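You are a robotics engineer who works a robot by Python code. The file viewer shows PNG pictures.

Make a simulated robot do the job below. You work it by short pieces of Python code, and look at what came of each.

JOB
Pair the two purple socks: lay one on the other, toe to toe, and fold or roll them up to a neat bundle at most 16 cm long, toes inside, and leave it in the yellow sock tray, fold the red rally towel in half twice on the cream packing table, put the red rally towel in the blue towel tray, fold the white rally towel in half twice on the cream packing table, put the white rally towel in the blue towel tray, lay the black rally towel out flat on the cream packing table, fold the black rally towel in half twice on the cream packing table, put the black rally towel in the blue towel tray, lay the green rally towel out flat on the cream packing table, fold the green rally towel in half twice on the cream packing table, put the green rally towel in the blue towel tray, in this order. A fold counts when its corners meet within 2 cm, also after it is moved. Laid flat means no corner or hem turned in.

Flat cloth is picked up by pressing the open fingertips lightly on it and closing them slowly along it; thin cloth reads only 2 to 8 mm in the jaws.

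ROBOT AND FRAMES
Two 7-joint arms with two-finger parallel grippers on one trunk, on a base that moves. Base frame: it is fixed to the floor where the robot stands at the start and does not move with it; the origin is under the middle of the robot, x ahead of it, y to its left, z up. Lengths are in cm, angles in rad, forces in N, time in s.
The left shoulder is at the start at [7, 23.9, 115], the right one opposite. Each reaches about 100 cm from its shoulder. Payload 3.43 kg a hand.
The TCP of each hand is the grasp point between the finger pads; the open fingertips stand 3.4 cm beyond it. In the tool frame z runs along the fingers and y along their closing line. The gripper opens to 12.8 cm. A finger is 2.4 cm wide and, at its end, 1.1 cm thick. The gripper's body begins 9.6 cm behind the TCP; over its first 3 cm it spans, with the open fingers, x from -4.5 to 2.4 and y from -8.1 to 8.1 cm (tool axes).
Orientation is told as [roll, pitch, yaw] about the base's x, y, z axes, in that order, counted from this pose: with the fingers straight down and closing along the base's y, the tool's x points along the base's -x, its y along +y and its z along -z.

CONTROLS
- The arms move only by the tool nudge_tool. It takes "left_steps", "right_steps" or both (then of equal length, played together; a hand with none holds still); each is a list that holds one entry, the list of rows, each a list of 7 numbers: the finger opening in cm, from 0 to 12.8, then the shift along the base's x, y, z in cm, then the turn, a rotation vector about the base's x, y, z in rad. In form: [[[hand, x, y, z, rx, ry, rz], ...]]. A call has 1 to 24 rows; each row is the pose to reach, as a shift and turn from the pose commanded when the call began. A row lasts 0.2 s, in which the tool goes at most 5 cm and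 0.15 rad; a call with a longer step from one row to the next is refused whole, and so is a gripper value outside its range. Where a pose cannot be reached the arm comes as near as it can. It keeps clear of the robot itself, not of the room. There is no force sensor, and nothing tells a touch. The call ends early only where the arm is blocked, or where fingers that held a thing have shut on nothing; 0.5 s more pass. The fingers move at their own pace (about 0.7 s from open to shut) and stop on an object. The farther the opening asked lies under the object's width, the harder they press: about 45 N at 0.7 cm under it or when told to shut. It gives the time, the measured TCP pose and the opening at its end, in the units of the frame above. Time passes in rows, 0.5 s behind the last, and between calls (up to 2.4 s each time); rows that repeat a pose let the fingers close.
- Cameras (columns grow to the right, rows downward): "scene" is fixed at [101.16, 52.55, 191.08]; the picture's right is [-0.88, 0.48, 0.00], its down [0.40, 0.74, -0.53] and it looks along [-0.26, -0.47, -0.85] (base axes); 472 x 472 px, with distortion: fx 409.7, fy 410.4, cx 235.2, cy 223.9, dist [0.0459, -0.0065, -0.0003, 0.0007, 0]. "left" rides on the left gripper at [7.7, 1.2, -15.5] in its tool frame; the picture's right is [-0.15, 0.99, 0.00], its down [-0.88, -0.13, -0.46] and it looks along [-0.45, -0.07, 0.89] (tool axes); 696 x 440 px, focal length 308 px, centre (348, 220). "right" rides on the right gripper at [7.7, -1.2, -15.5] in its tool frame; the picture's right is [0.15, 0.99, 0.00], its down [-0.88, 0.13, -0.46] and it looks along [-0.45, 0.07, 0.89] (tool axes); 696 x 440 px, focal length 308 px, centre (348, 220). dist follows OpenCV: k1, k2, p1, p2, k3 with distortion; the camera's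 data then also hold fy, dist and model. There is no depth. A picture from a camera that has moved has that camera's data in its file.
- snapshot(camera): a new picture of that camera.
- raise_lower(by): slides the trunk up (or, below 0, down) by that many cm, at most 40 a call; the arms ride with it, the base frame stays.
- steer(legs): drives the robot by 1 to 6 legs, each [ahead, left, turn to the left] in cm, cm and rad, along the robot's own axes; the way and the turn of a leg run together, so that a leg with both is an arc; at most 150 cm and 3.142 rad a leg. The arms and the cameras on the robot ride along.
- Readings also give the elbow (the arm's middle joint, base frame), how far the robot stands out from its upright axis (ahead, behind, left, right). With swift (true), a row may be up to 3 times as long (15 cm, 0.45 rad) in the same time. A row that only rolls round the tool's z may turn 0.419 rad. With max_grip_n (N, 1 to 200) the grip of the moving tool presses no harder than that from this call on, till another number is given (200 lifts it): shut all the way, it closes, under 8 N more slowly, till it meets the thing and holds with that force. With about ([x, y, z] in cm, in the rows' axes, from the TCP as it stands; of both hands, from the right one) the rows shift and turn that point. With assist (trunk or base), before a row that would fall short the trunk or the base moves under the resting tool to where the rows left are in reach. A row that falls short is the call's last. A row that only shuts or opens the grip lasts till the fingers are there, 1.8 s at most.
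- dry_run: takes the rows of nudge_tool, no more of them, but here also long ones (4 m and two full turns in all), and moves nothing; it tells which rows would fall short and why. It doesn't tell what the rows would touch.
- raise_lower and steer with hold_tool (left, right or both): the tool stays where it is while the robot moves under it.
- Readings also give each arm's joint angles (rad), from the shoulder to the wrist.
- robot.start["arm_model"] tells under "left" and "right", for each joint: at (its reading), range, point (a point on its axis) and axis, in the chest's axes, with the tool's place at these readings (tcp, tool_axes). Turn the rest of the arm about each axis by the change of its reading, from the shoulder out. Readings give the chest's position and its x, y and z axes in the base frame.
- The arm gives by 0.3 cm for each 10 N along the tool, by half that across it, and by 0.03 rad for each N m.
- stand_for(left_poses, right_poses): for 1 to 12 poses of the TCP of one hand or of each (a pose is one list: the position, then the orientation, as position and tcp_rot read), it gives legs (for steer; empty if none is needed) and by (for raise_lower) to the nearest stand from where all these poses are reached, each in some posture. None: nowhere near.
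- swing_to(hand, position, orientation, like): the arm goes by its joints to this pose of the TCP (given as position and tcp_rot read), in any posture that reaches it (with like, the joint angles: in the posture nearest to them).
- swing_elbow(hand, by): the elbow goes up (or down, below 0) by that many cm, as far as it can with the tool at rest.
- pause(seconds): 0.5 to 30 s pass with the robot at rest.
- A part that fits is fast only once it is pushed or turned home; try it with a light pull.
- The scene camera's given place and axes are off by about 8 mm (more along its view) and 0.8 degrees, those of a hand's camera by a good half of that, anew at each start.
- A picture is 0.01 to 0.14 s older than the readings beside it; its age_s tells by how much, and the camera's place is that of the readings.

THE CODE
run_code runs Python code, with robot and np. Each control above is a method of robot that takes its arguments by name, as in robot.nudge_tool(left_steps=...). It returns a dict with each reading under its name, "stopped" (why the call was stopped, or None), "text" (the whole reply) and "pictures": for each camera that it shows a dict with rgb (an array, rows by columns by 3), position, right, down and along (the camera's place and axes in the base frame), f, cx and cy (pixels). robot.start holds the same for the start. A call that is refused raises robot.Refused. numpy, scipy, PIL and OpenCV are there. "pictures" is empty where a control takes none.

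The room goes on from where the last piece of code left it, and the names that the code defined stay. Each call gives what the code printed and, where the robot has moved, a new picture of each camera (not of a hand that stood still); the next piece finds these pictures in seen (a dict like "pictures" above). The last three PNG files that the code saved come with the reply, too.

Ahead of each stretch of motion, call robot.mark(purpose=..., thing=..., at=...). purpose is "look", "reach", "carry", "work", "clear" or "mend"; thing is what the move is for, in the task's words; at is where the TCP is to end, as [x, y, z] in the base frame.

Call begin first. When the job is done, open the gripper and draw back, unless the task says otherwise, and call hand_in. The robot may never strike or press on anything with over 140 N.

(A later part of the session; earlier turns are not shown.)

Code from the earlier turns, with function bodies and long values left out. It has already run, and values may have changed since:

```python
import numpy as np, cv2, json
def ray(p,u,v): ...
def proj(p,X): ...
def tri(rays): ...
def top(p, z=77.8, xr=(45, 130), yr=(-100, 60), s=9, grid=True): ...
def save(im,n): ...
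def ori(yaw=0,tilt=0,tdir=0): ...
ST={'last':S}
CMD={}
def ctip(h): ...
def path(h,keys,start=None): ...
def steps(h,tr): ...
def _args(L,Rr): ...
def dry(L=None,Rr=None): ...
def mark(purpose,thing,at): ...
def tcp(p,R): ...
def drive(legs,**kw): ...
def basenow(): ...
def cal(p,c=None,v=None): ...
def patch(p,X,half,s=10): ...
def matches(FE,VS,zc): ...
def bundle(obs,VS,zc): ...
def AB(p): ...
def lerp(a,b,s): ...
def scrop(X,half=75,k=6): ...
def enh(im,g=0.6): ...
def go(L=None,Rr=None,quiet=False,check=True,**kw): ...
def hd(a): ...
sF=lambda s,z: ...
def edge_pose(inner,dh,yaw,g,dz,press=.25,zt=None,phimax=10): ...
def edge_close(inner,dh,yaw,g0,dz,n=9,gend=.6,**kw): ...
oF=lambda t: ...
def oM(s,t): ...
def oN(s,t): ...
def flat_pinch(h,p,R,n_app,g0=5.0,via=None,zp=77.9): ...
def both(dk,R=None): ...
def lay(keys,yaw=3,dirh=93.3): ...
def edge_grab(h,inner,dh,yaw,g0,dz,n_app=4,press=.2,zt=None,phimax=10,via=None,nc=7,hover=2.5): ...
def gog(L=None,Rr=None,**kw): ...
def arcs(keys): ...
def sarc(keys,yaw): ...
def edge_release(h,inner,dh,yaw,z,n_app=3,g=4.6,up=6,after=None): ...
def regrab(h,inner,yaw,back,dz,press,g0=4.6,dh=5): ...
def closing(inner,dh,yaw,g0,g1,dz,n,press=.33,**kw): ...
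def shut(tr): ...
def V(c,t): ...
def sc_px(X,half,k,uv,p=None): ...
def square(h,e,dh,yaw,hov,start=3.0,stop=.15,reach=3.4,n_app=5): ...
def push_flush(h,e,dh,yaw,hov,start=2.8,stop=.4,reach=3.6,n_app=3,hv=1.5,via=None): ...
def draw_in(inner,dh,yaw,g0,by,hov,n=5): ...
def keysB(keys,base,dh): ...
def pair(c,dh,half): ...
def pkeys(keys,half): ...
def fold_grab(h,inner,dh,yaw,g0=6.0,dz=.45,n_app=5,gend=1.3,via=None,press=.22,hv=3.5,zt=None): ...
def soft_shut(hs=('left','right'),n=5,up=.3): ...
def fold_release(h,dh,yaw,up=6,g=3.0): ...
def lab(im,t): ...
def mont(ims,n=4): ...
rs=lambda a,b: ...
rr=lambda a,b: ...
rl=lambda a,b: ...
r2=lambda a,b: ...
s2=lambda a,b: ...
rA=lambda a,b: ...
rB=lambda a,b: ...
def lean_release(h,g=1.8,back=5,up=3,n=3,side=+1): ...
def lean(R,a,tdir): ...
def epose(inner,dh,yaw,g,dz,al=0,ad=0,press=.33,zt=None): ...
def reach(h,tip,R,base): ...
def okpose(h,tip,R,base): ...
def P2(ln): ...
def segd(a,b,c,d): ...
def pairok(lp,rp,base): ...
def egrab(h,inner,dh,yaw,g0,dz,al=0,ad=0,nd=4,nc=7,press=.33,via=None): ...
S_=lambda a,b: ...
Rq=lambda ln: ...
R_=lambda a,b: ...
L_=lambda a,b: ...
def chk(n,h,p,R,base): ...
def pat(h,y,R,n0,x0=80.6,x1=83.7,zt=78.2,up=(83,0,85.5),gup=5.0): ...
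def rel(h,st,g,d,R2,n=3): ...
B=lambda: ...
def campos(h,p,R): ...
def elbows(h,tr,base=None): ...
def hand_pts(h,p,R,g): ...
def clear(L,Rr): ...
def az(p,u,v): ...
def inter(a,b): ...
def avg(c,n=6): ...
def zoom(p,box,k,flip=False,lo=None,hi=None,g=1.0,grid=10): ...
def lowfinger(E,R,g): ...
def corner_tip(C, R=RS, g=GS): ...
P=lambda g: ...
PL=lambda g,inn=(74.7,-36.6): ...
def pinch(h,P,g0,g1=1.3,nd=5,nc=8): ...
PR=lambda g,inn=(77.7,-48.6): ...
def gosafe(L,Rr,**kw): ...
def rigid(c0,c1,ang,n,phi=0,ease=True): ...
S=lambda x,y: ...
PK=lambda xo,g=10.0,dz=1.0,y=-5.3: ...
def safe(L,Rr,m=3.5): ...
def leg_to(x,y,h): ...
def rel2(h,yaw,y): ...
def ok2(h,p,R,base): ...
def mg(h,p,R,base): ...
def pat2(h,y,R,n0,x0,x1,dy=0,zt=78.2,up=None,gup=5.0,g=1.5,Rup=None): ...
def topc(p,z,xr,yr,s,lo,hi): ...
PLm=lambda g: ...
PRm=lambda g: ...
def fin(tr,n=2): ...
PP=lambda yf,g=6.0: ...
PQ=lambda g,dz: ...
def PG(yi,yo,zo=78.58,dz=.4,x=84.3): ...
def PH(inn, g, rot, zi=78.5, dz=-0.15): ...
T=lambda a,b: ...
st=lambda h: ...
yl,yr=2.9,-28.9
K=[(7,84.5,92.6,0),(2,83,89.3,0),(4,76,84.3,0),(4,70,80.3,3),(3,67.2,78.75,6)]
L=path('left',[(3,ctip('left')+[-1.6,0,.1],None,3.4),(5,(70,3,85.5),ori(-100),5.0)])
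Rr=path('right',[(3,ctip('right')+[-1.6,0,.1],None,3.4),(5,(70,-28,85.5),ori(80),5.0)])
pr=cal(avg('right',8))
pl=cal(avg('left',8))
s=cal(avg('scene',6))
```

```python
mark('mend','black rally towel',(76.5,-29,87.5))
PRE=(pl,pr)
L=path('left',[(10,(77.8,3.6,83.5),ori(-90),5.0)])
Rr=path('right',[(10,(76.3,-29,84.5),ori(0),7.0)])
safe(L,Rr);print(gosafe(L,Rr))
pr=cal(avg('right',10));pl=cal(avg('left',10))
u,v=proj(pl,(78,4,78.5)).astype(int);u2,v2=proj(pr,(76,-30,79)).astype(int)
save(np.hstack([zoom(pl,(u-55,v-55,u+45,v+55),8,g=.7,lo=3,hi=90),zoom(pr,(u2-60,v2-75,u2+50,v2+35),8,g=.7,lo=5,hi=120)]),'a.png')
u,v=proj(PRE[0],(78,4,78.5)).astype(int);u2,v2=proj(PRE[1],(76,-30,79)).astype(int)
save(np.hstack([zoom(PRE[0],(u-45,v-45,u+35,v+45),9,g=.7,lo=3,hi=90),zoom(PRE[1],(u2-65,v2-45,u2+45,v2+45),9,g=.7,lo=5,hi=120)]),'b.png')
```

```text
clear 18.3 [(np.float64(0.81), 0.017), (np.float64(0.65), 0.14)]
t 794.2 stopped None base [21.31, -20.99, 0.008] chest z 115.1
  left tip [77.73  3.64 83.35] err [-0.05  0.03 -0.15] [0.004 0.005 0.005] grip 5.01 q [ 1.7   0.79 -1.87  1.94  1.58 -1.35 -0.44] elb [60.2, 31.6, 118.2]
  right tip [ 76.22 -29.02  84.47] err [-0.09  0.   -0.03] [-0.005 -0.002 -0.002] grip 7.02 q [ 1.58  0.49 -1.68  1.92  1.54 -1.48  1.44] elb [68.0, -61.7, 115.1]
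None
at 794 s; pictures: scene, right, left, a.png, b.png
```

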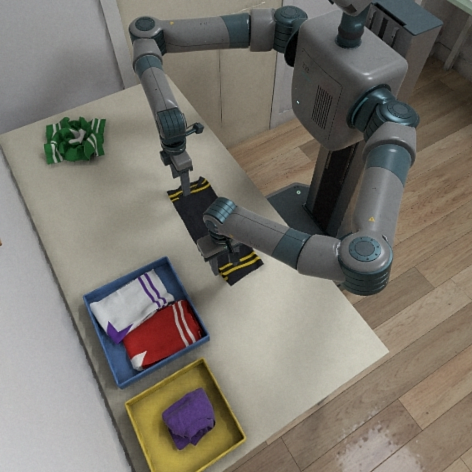

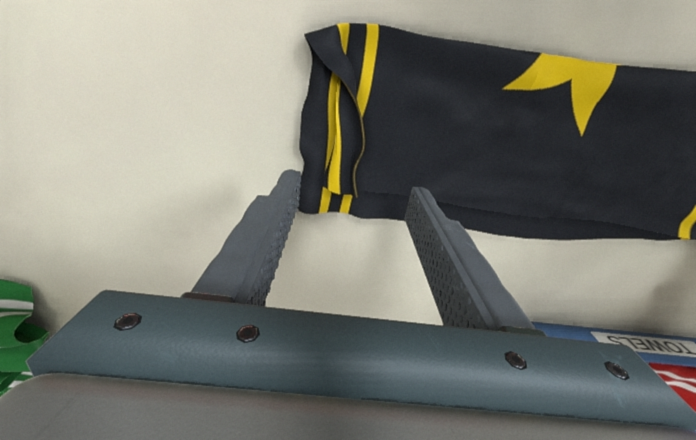

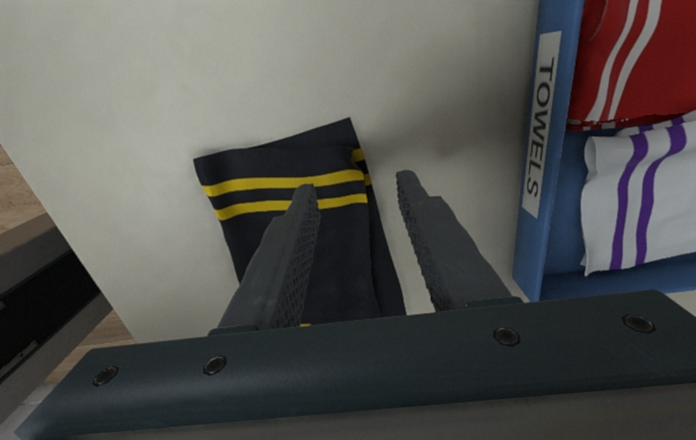

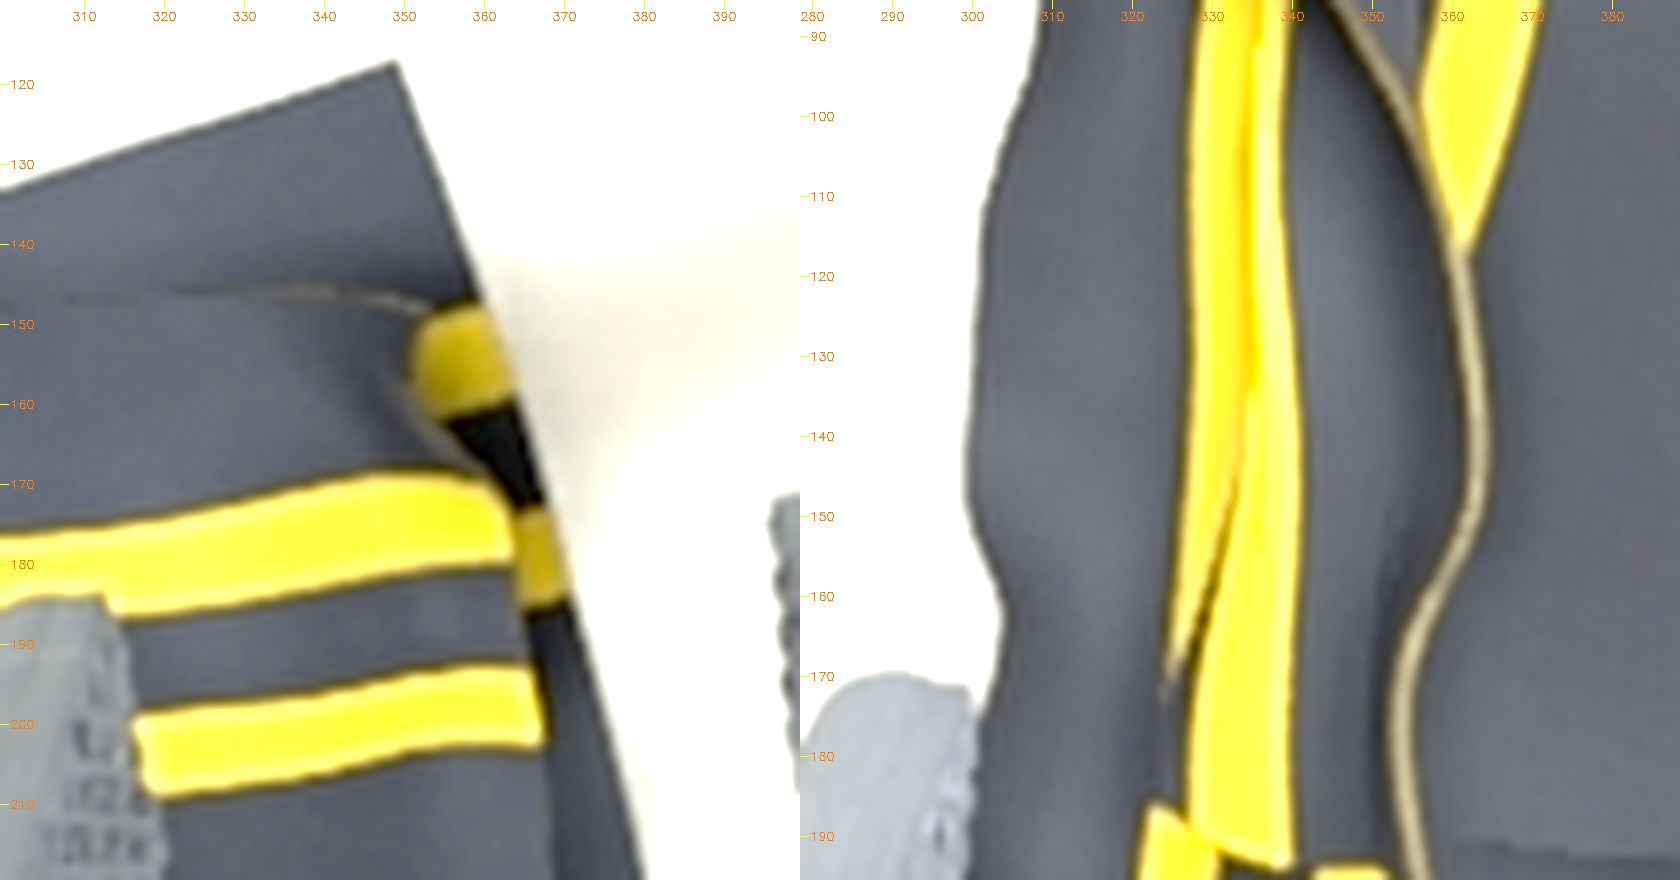

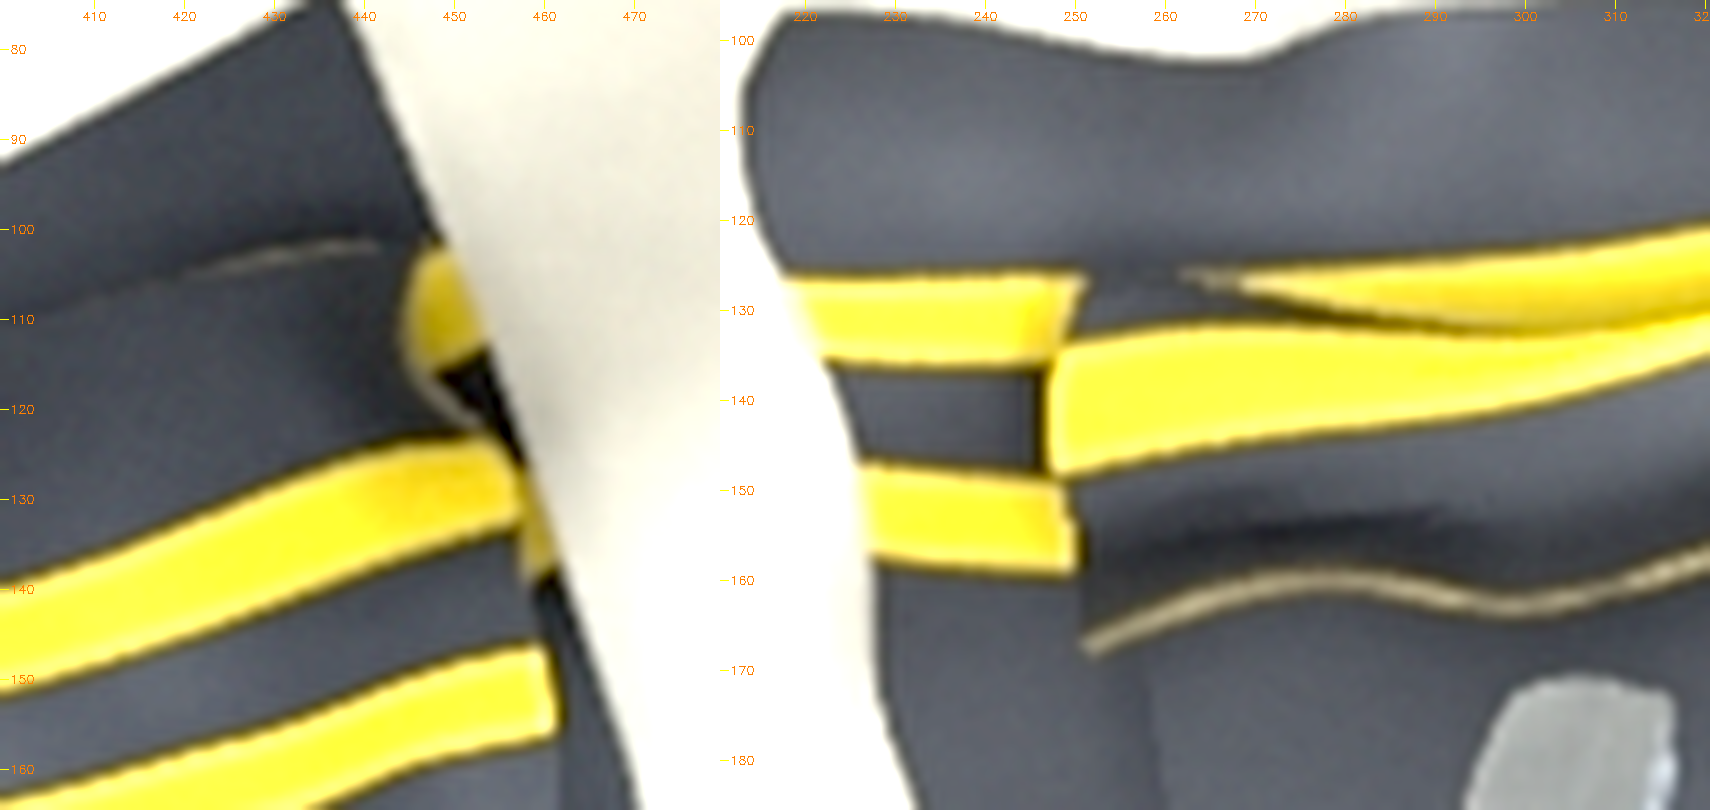

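```python
T2=lambda A,a,Bv,b:(lambda r:(r[0].round(2),r[1][0]))(tri([ray(A,*a),ray(Bv,*b)]))
save(zoom(pr,(310,165,390,225),12,g=.7,lo=5,hi=120),'a.png')
print('C3 tip',T2(pr,(356.5,196),PRE[1],(251,167.7)))
print('C3 s1 end',T2(pr,(340,194),PRE[1],(248,148)),T2(pr,(327.5,189.5),PRE[1],(248.5,134)))
print('C3 mid lip',T2(pr,(363.5,143),PRE[1],(297,163)),T2(pr,(353.5,176),PRE[1],(277,160)))
print('C4 tip',T2(pl,(353.5,148.5),PRE[0],(446.5,103.5)))
print('C4 s1',T2(pl,(361.5,171),PRE[0],(455,124.5)),T2(pl,(363.5,179.5),PRE[0],(457.5,132.5)))
print('C4 s2',T2(pl,(366,193),PRE[0],(460,146.5)),T2(pl,(367.5,202.5),PRE[0],(461.5,156.5)))
print('C2',T2(pl,(349.3,117),PRE[0],(436.5,72.5)),'s1',T2(pl,(360,147.7),PRE[0],(449.5,102)),'s2',T2(pl,(371,184.5),PRE[0],(462,138)))
print(pl['position'],PRE[0]['position'])
```

```text
C3 tip (array([ 77.94, -28.34,  80.79]), 0.08)
C3 s1 end (array([ 78.28, -29.66,  79.86]), 0.14) (array([ 78.1 , -30.72,  79.69]), 0.15)
C3 mid lip (array([ 74.25, -28.32,  79.52]), 0.15) (array([ 75.86, -28.98,  81.48]), 0.32)
C4 tip (array([78.02,  5.56, 79.6 ]), 0.07)
C4 s1 (array([78.39,  3.81, 79.57]), 0.04) (array([78.46,  3.16, 79.65]), 0.03)
C4 s2 (array([78.53,  1.95, 79.46]), 0.04) (array([78.55,  1.05, 79.3 ]), 0.05)
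C2 (array([77.99,  7.67, 78.43]), 0.01) s1 (array([78.49,  5.37, 78.69]), 0.03) s2 (array([79.  ,  2.31, 78.65]), 0.03)
[ 78.5123443   11.04100275 101.9505982 ] [ 72.00053968  10.42266531 104.00252823]
at 794 s; pictures: a.png
```

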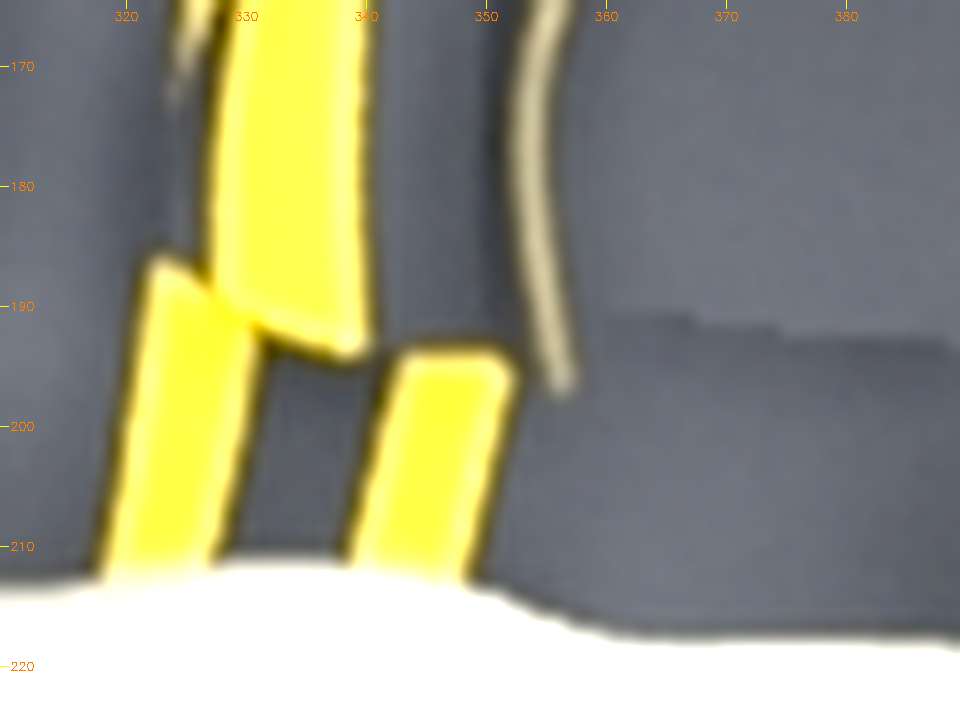

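```python
mark('mend','black rally towel',(76.5,-31.2,82.3))
def PT(inn,dh,yaw,g,zi,phi):
    # inner finger (toward dh) low at height zi; the outer finger higher by the tilt phi
    c=np.array([*(np.array(inn)-hd(dh)*g/2),zi+(g/2+1.1)*np.sin(np.radians(phi))])
    return c,ori(yaw,phi,dh+180),g
PLx=lambda g:PT((75.9,3.6),180,-90,g,78.17,7)
PRx=lambda g:PT((76.5,-31.5),-90,0,g,78.8,1)
L=fin(pinch('left',PLx,4.4,.6,nd=5,nc=8));Rr=fin(pinch('right',PRx,5.2,.6,nd=5,nc=8))
safe(L,Rr);print(gosafe(L,Rr,max_grip_n=15))
pr=cal(avg('right',6));pl=cal(avg('left',6))
save(np.hstack([zoom(pl,(290,115,420,235),6,g=.7,lo=3,hi=90),zoom(pr,(290,115,420,235),6,g=.7,lo=5,hi=120)]),'b.png')
```

```text
clear 20.1 [(np.float64(0.99), 0.024), (np.float64(1.13), 0.003)]
t 799.5 stopped None base [21.31, -20.99, 0.008] chest z 115.21
  left tip [76.19  3.66 78.57] err [ 0.    0.06 -0.07] [-0.002  0.003  0.005] grip 0.18 q [ 1.62  0.83 -1.92  2.07  1.32 -1.24 -0.29] elb [59.1, 33.0, 115.6]
  right tip [ 76.45 -31.25  79.15] err [-0.05 -0.03  0.03] [-0.005  0.    -0.002] grip 0.21 q [ 1.49  0.54 -1.7   1.91  1.44 -1.42  1.39] elb [66.9, -63.8, 111.61]
None
at 800 s; pictures: scene, right, left, b.png
```

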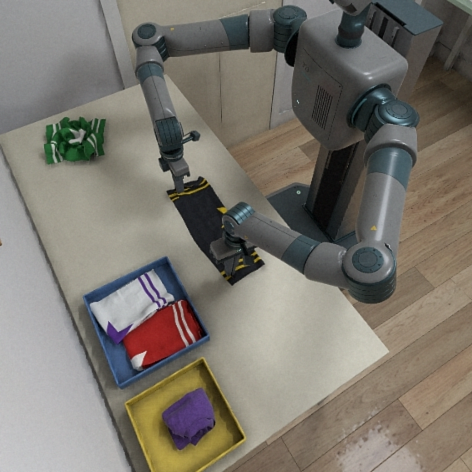

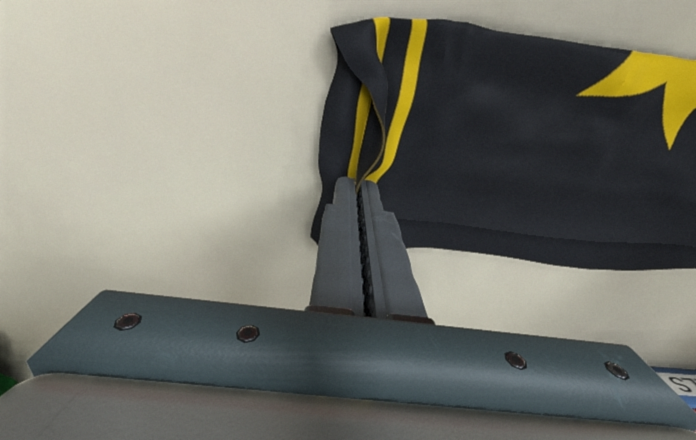

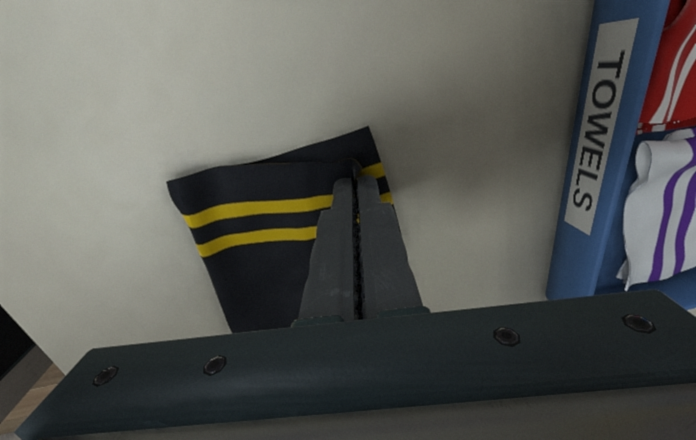

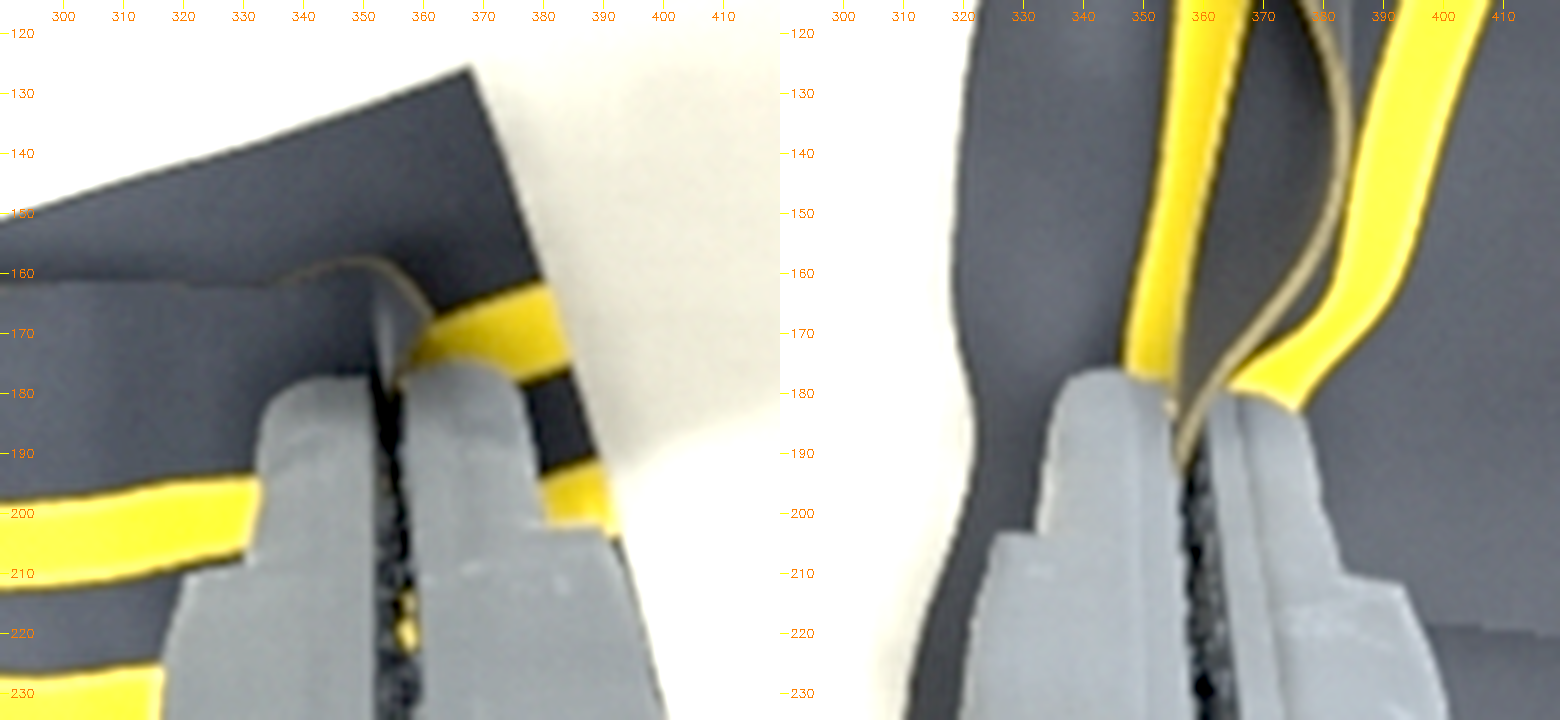

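```python
mark('mend','black rally towel',(58,-32.5,110))
K=[(4,73,86),(4,66,97),(4,58.5,106.8)]
L=path('left',[(n,(x,3.6,z),ori(-90,a,180),None) for (n,x,z),a in zip(K,(2,5,8))])
Rr=path('right',[(n,(x,-31.15,z),lean(ori(0,a,90),b_,180),None) for (n,x,z),a,b_ in zip(K,(10,20,25),(0,0,0))])
print([round(mg(h,t[-1][0],t[-1][1],B())[0],2) for h,t in (('left',L),('right',Rr))],elbows('right',Rr)[::3])
safe(L,Rr);print(gosafe(L,Rr,max_grip_n=15))
pr=cal(avg('right',3));pl=cal(avg('left',3));s=cal(avg('scene',4))
save(np.vstack([enh(pl['rgb'],.55),enh(pr['rgb'],.55)]),'a.png')
save(enh(scrop((58,-14,93),80,6),.6),'b.png')
```

```text
[np.float64(0.23), np.float64(0.09)] [(-65, 112, 0.0), (-68, 114, 0.0), (-72, 117, 0.0), (-75, 121, 0.0)]
clear 23.0 [(np.float64(3.49), 0.039), (np.float64(3.5), 0.044)]
t 802.5 stopped None base [21.3, -20.99, 0.008] chest z 115.11
  left tip [ 58.46   3.63 106.75] err [-0.04  0.04 -0.05] [-0.002  0.     0.007] grip 0.18 q [ 2.14  0.93 -1.66  2.29  2.21 -1.66 -0.2 ] elb [51.8, 35.8, 130.1]
  right tip [ 58.46 -31.18 106.8 ] err [-0.05 -0.03 -0.  ] [-0.    -0.002 -0.003] grip 0.21 q [ 1.83  0.88 -1.28  2.44  2.03 -1.32  1.64] elb [57.2, -75.5, 123.8]
None
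at 807 s; pictures: scene, right, left, a.png, b.png
```

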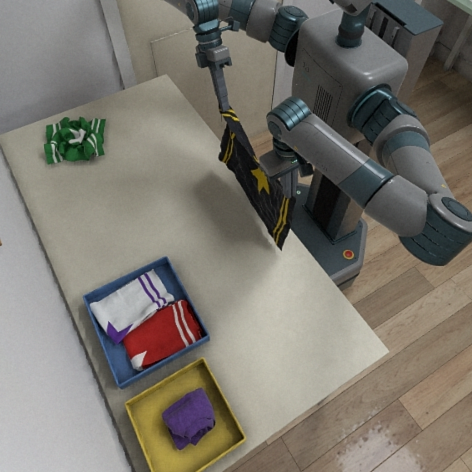

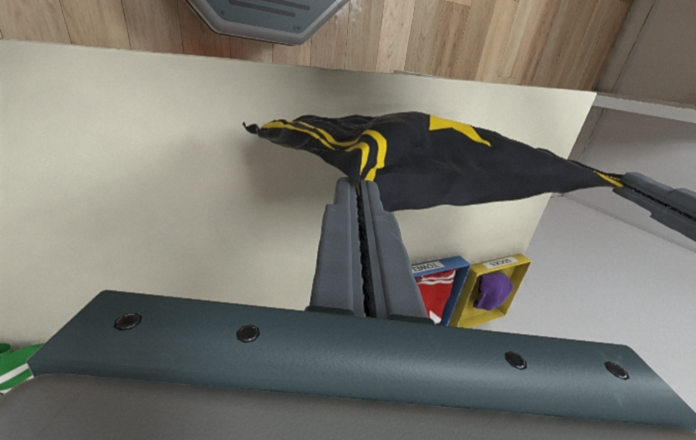

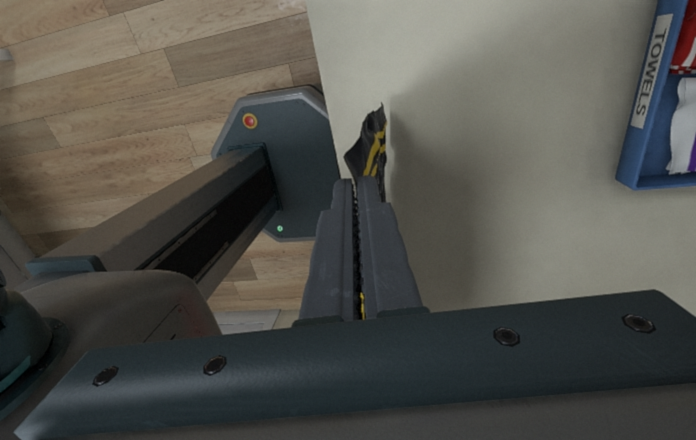

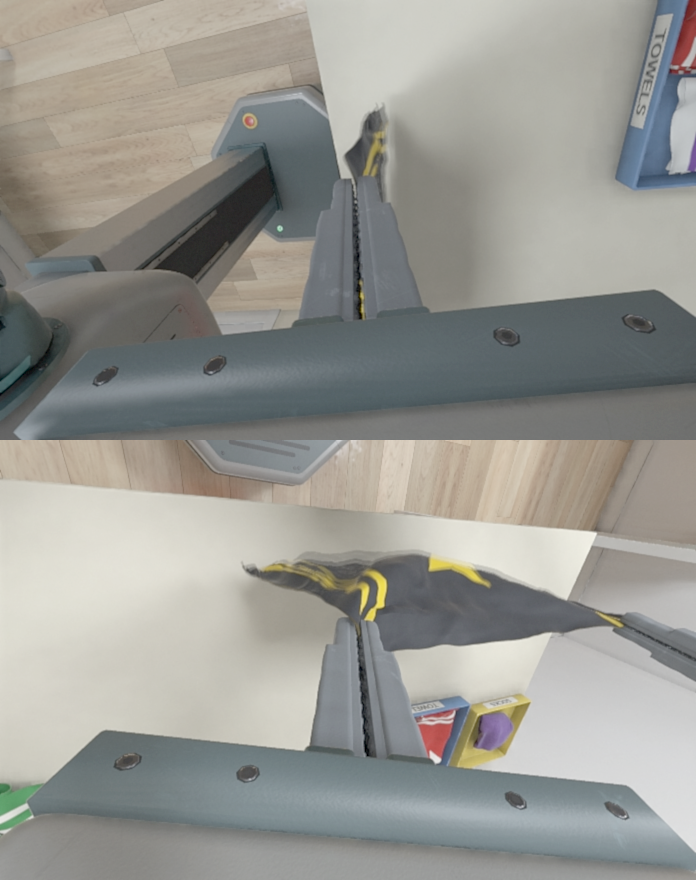

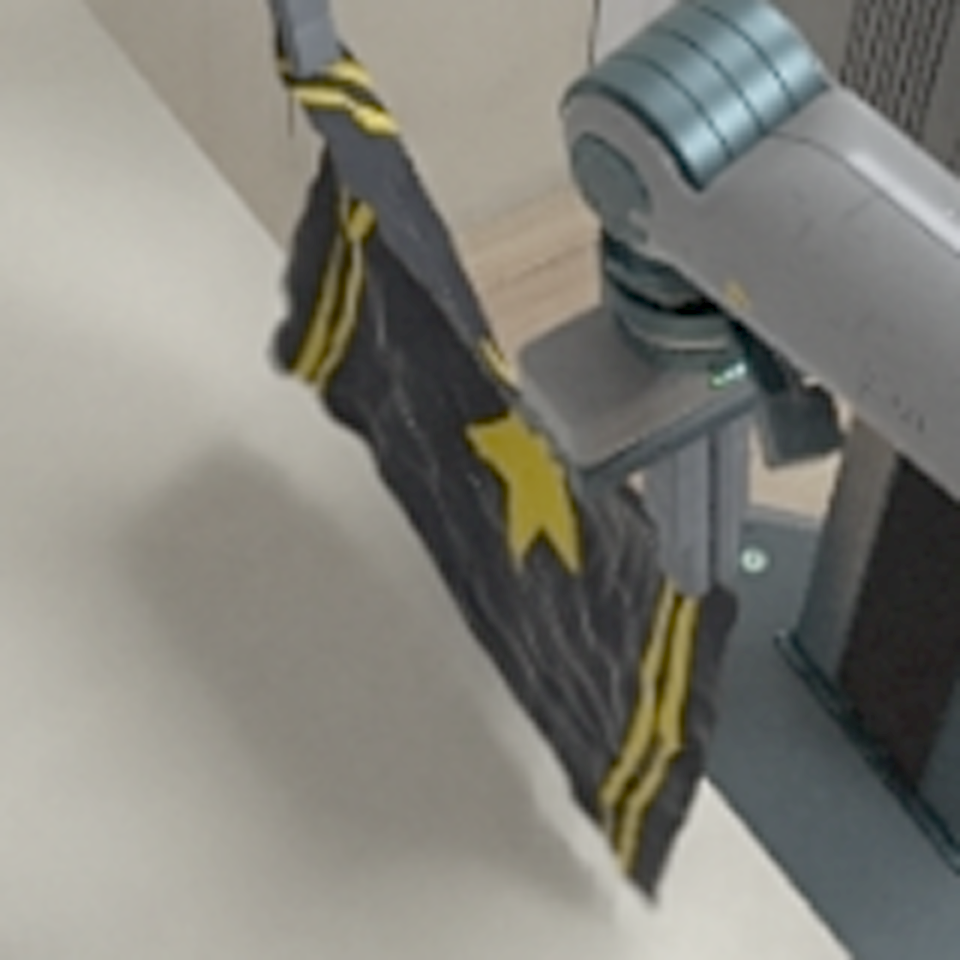

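```python
mark('mend','black rally towel',(86,-32.8,82))
K=[(3,60.5,102.8,8),(6,72,92,8),(4,80.3,83,5),(4,84.8,78.5,2)]
L=path('left',[(n,(x,3.75,z),ori(-90,a,180),None) for n,x,z,a in K])
Rr=path('right',[(n,(x+1.1*min(1,(x-58)/20),-31.45,z+(.15 if z<79 else 0)),ori(0,25,90),None) for n,x,z,a in K])
safe(L,Rr);print(gosafe(L,Rr,max_grip_n=15))
pr=cal(avg('right',3));pl=cal(avg('left',3));s=cal(avg('scene',6))
save(enh(top(s,78.2,xr=(52,96),yr=(-42,14),s=16),.6),'b.png')
```

```text
clear 28.6 [(np.float64(3.34), 0.013), (np.float64(3.45), 0.0)]
t 811.0 stopped None base [21.3, -20.99, 0.008] chest z 115.09
  left tip [84.69  3.75 78.42] err [-0.1   0.   -0.08] [-0.     0.003  0.005] grip 0.18 q [ 1.59  0.68 -1.86  1.62  1.6  -1.31 -0.64] elb [63.4, 27.8, 115.0]
  right tip [ 85.84 -31.5   78.74] err [-0.07 -0.06  0.09] [ 0.004 -0.    -0.004] grip 0.21 q [ 1.34  0.67 -1.52  1.61  1.66 -1.12  0.88] elb [63.4, -68.5, 107.1]
None
at 811 s; pictures: scene, right, left, b.png
```

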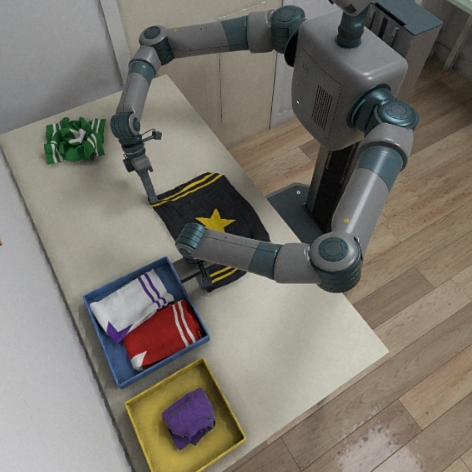

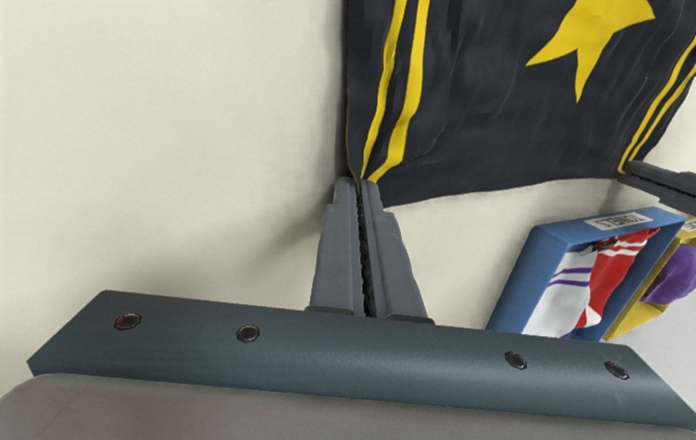

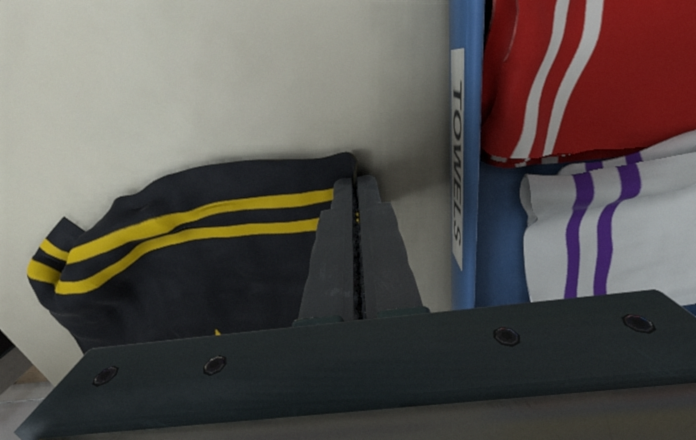

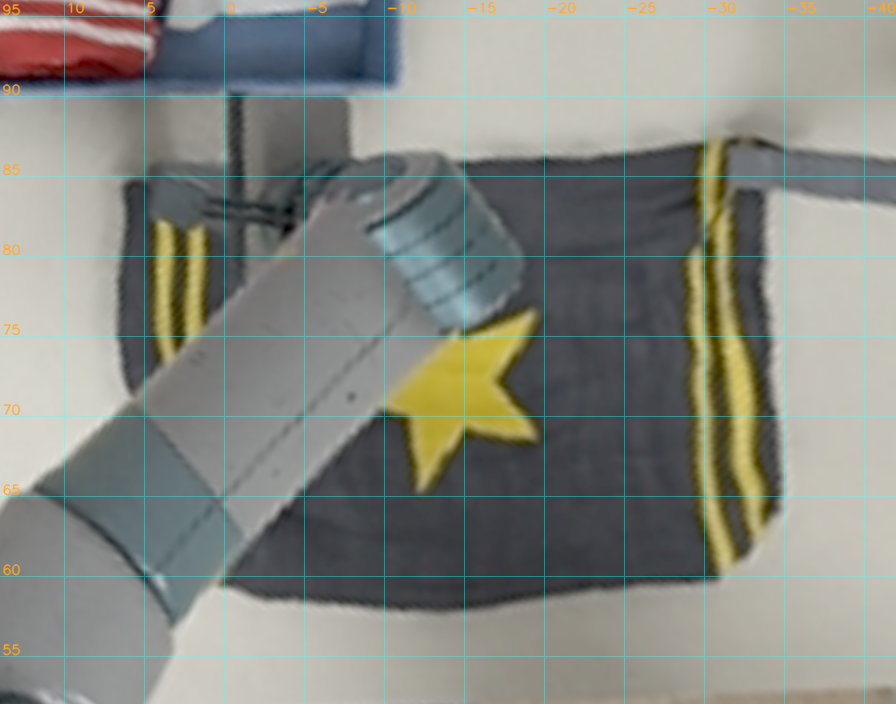

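```python
yl,yr=-13.6,-48.8
K=[(5,76,95,-2),(6,59,107,1.0),(3,65,104.2,1),(5,77,96,1),(5,88,84.5,1),(4,93.5,78.5,1)]
L=path('left',[(n,(x,3.75+(yl-3.75)*(.35 if f<0 else 1),z),ori(-90,6,180),None) for n,x,z,f in K])
Rr=path('right',[(n,(x+1.0,-31.45+(yr+31.45)*(.35 if f<0 else 1),z+(.15 if z<79 else 0)),ori(0,22,90),None) for n,x,z,f in K])
print(steps('left',L),steps('right',Rr),elbows('right',Rr))
print([round(mg(h,t[i][0],t[i][1],B())[0],2) for h,t in (('left',L),('right',Rr)) for i in (10,-1)])
```

```text
(np.float64(5.21), 0.014) (np.float64(5.21), 0.01) [(-70, 109, 0.0), (-71, 111, 0.0), (-73, 113, 0.0), (-74, 115, 0.0), (-76, 116, 0.0), (-78, 117, 0.0), (-80, 118, 0.0), (-82, 119, 0.0), (-84, 119, 0.0), (-85, 120, 0.0), (-85, 120, 0.0), (-85, 119, 0.0), (-84, 119, 0.0), (-84, 119, 0.0), (-83, 118, 0.0), (-83, 118, 0.0), (-82, 117, 0.0), (-81, 117, 0.0), (-80, 116, 0.0), (-79, 115, 0.0), (-78, 114, 0.0), (-77, 113, 0.0), (-76, 112, 0.0), (-75, 111, 0.0), (-73, 110, 0.0), (-72, 109, 0.0), (-71, 109, 0.0), (-70, 108, 0.0)]
[np.float64(0.34), np.float64(0.56), np.float64(0.22), np.float64(0.75)]
at 811 s; pictures: none, as the robot has not moved
```

```python
mark('mend','black rally towel',(94.5,-50,82))
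K=[(6,76,95,-2),(7,59,107,1.0),(1,58.7,107,1),(3,65,104.2,1),(5,77,96,1),(5,88,84.5,1),(4,93.5,78.5,1)]
L=path('left',[(n,(x,3.75+(yl-3.75)*(.35 if f<0 else 1),z),ori(-90,6,180),None) for n,x,z,f in K])
Rr=path('right',[(n,(x+1.0,-31.45+(yr+31.45)*(.35 if f<0 else 1),z+(.15 if z<79 else 0)),ori(0,22,90),None) for n,x,z,f in K])
safe(L,Rr);print(gosafe(L[:14],Rr[:14],max_grip_n=15,quiet=True))
pr=cal(avg('right',2));pl=cal(avg('left',2))
save(np.vstack([enh(pl['rgb'],.55),enh(pr['rgb'],.55)]),'a.png')
print(gosafe(L[14:],Rr[14:],max_grip_n=15))
s=cal(avg('scene',6))
save(enh(top(s,78.2,xr=(56,100),yr=(-60,-4),s=16),.6),'b.png')
```

```text
clear 28.1 [(np.float64(4.4), 0.012), (np.float64(4.4), 0.009)]
None
t 821.7 stopped None base [21.31, -20.99, 0.008] chest z 115.18
  left tip [ 93.43 -13.58  78.47] err [-0.07  0.02 -0.03] [0.002 0.001 0.007] grip 0.18 q [ 1.54  0.18 -1.83  1.01  1.77 -1.4  -0.77] elb [70.9, 8.0, 113.2]
  right tip [ 94.43 -48.85  78.77] err [-0.08 -0.06  0.12] [ 0.003 -0.002 -0.002] grip 0.21 q [ 1.36  0.72 -1.48  1.16  1.81 -1.3   0.38] elb [62.3, -70.4, 108.3]
None
at 822 s; pictures: scene, right, left, a.png, b.png
```

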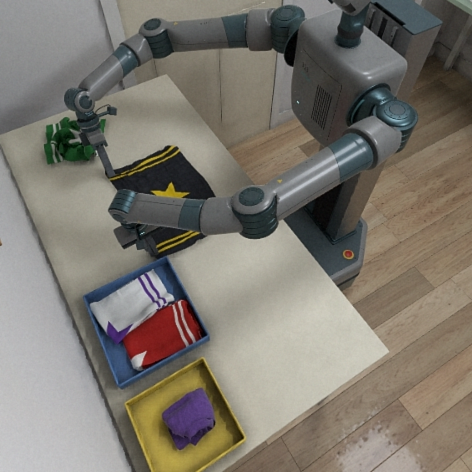

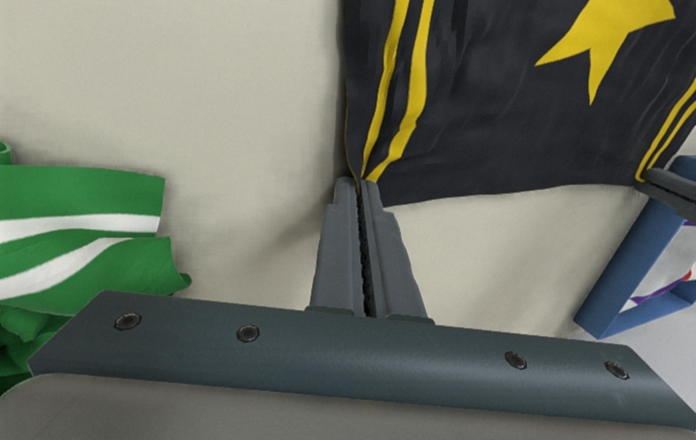

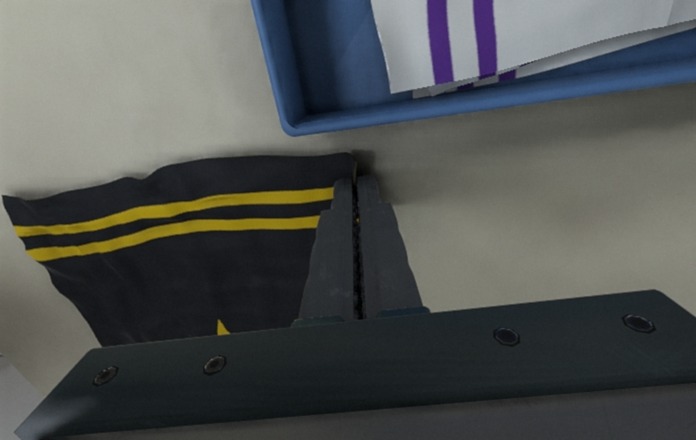

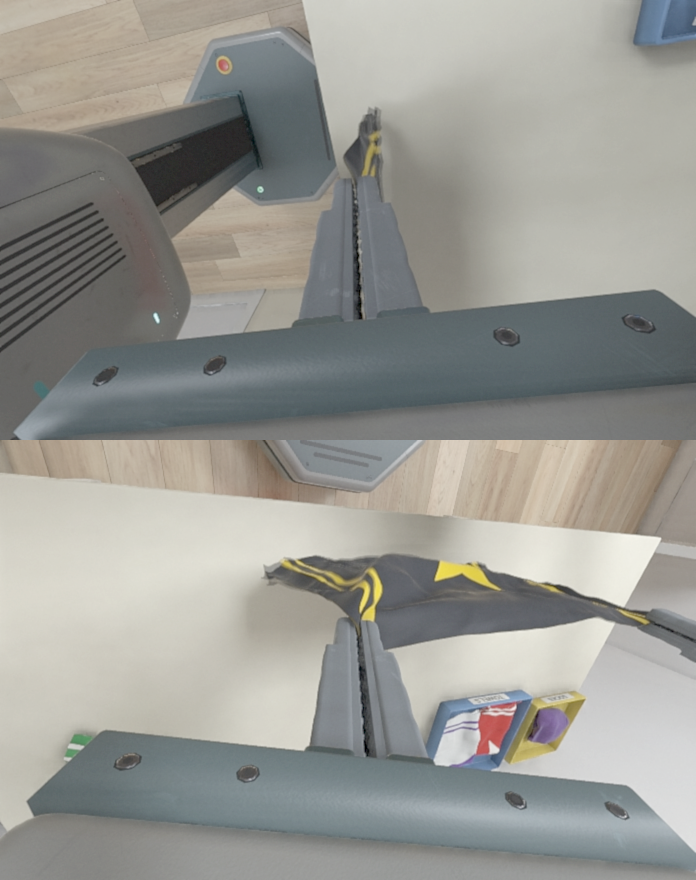

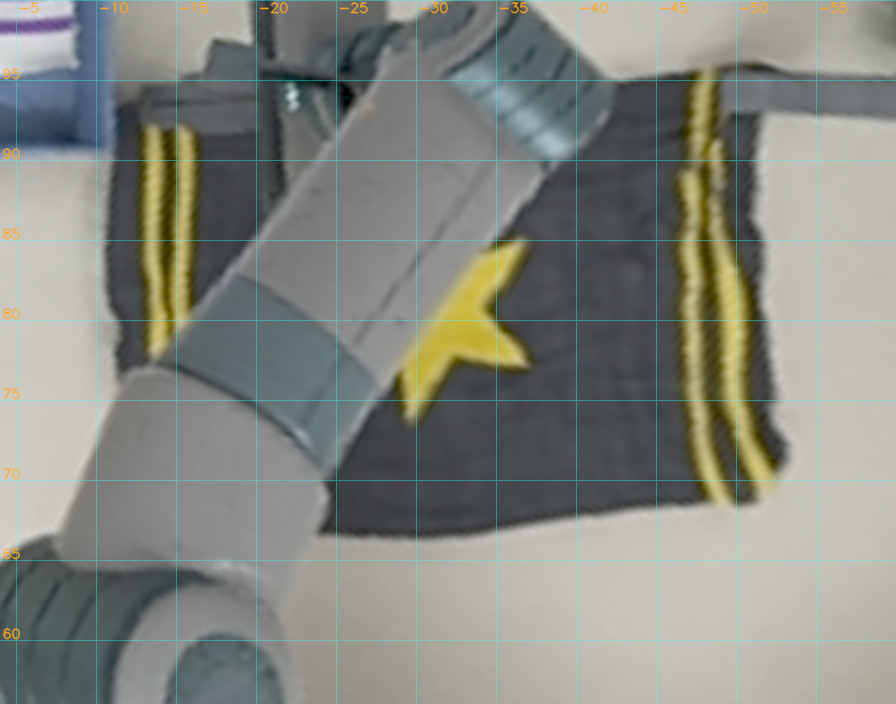

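```python
mark('mend','black rally towel',(94.5,-54.8,81.5))
# right: inner (+y) finger face stays at y=-48.7 while it opens, then irons outward
fy=lambda yf,g,z:(np.array([94.5,yf-g/2,z]),ori(0),g)
Rr=path('right',[(4,*fy(-48.5,1.6,78.7)),(4,*fy(-48.5,5.6,78.6)),(3,*fy(-50.2,5.6,78.35)),(3,*fy(-52.3,5.6,78.3)),(2,*fy(-52.4,5.6,78.0)),(4,None,None,None)])
fx=lambda xf,g,z:(np.array([xf+g/2,-13.4,z]),ori(-90),g)
L=path('left',[(12,None,None,None),(3,*fx(93.3,3.6,78.5)),(3,*fx(95.3,3.6,78.3)),(2,*fx(95.5,3.6,78.02))])
safe(L,Rr);print(gosafe(L,Rr,max_grip_n=15,quiet=True))
mark('clear','black rally towel',(72,-50,89))
Rr=path('right',[(3,(94,-54.5,82.5),None,None),(6,(83,-52,87),ori(45),5),(6,(71,-49.5,86),ori(90),4.8)])
L=path('left',[(3,(96,-13.6,83.5),None,None),(6,(83,-13.5,87),None,5),(6,(70.5,-13.5,86),None,4.8)])
safe(L,Rr);print(gosafe(L,Rr))
pr=cal(avg('right',6));pl=cal(avg('left',6));s=cal(avg('scene',6))
save(enh(top(s,78.2,xr=(56,100),yr=(-60,-4),s=16),.6),'b.png')
save(np.hstack([topc(pl,78.2,(62,100),(-22,-6),26,5,90),topc(pr,78.2,(62,100),(-58,-42),26,10,110)]),'a.png')
u,v=proj(pr,(70,-50,78.5)).astype(int);save(zoom(pr,(u-70,v-55,u+50,v+45),8,g=.7,lo=5,hi=120),'c.png')
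```

```text
clear 23.1 [(np.float64(0.8), 0.035), (np.float64(0.85), 0.096)]
None
clear 25.1 [(np.float64(2.69), 0.0), (np.float64(2.46), 0.131)]
t 829.9 stopped None base [21.31, -20.99, 0.008] chest z 115.17
  left tip [ 70.46 -13.4   85.94] err [-0.02  0.1  -0.06] [-0.     0.005  0.005] grip 4.8 q [ 1.77  0.45 -1.87  2.08  1.62 -1.3   0.02] elb [67.5, 19.2, 122.0]
  right tip [ 71.02 -49.55  85.92] err [ 0.01 -0.06 -0.08] [ 0.004 -0.002 -0.004] grip 4.74 q [ 1.59  1.01 -1.65  2.17  1.54 -1.51 -0.4 ] elb [54.3, -79.1, 115.3]
None
at 830 s; pictures: scene, right, left, b.png, a.png, c.png
```

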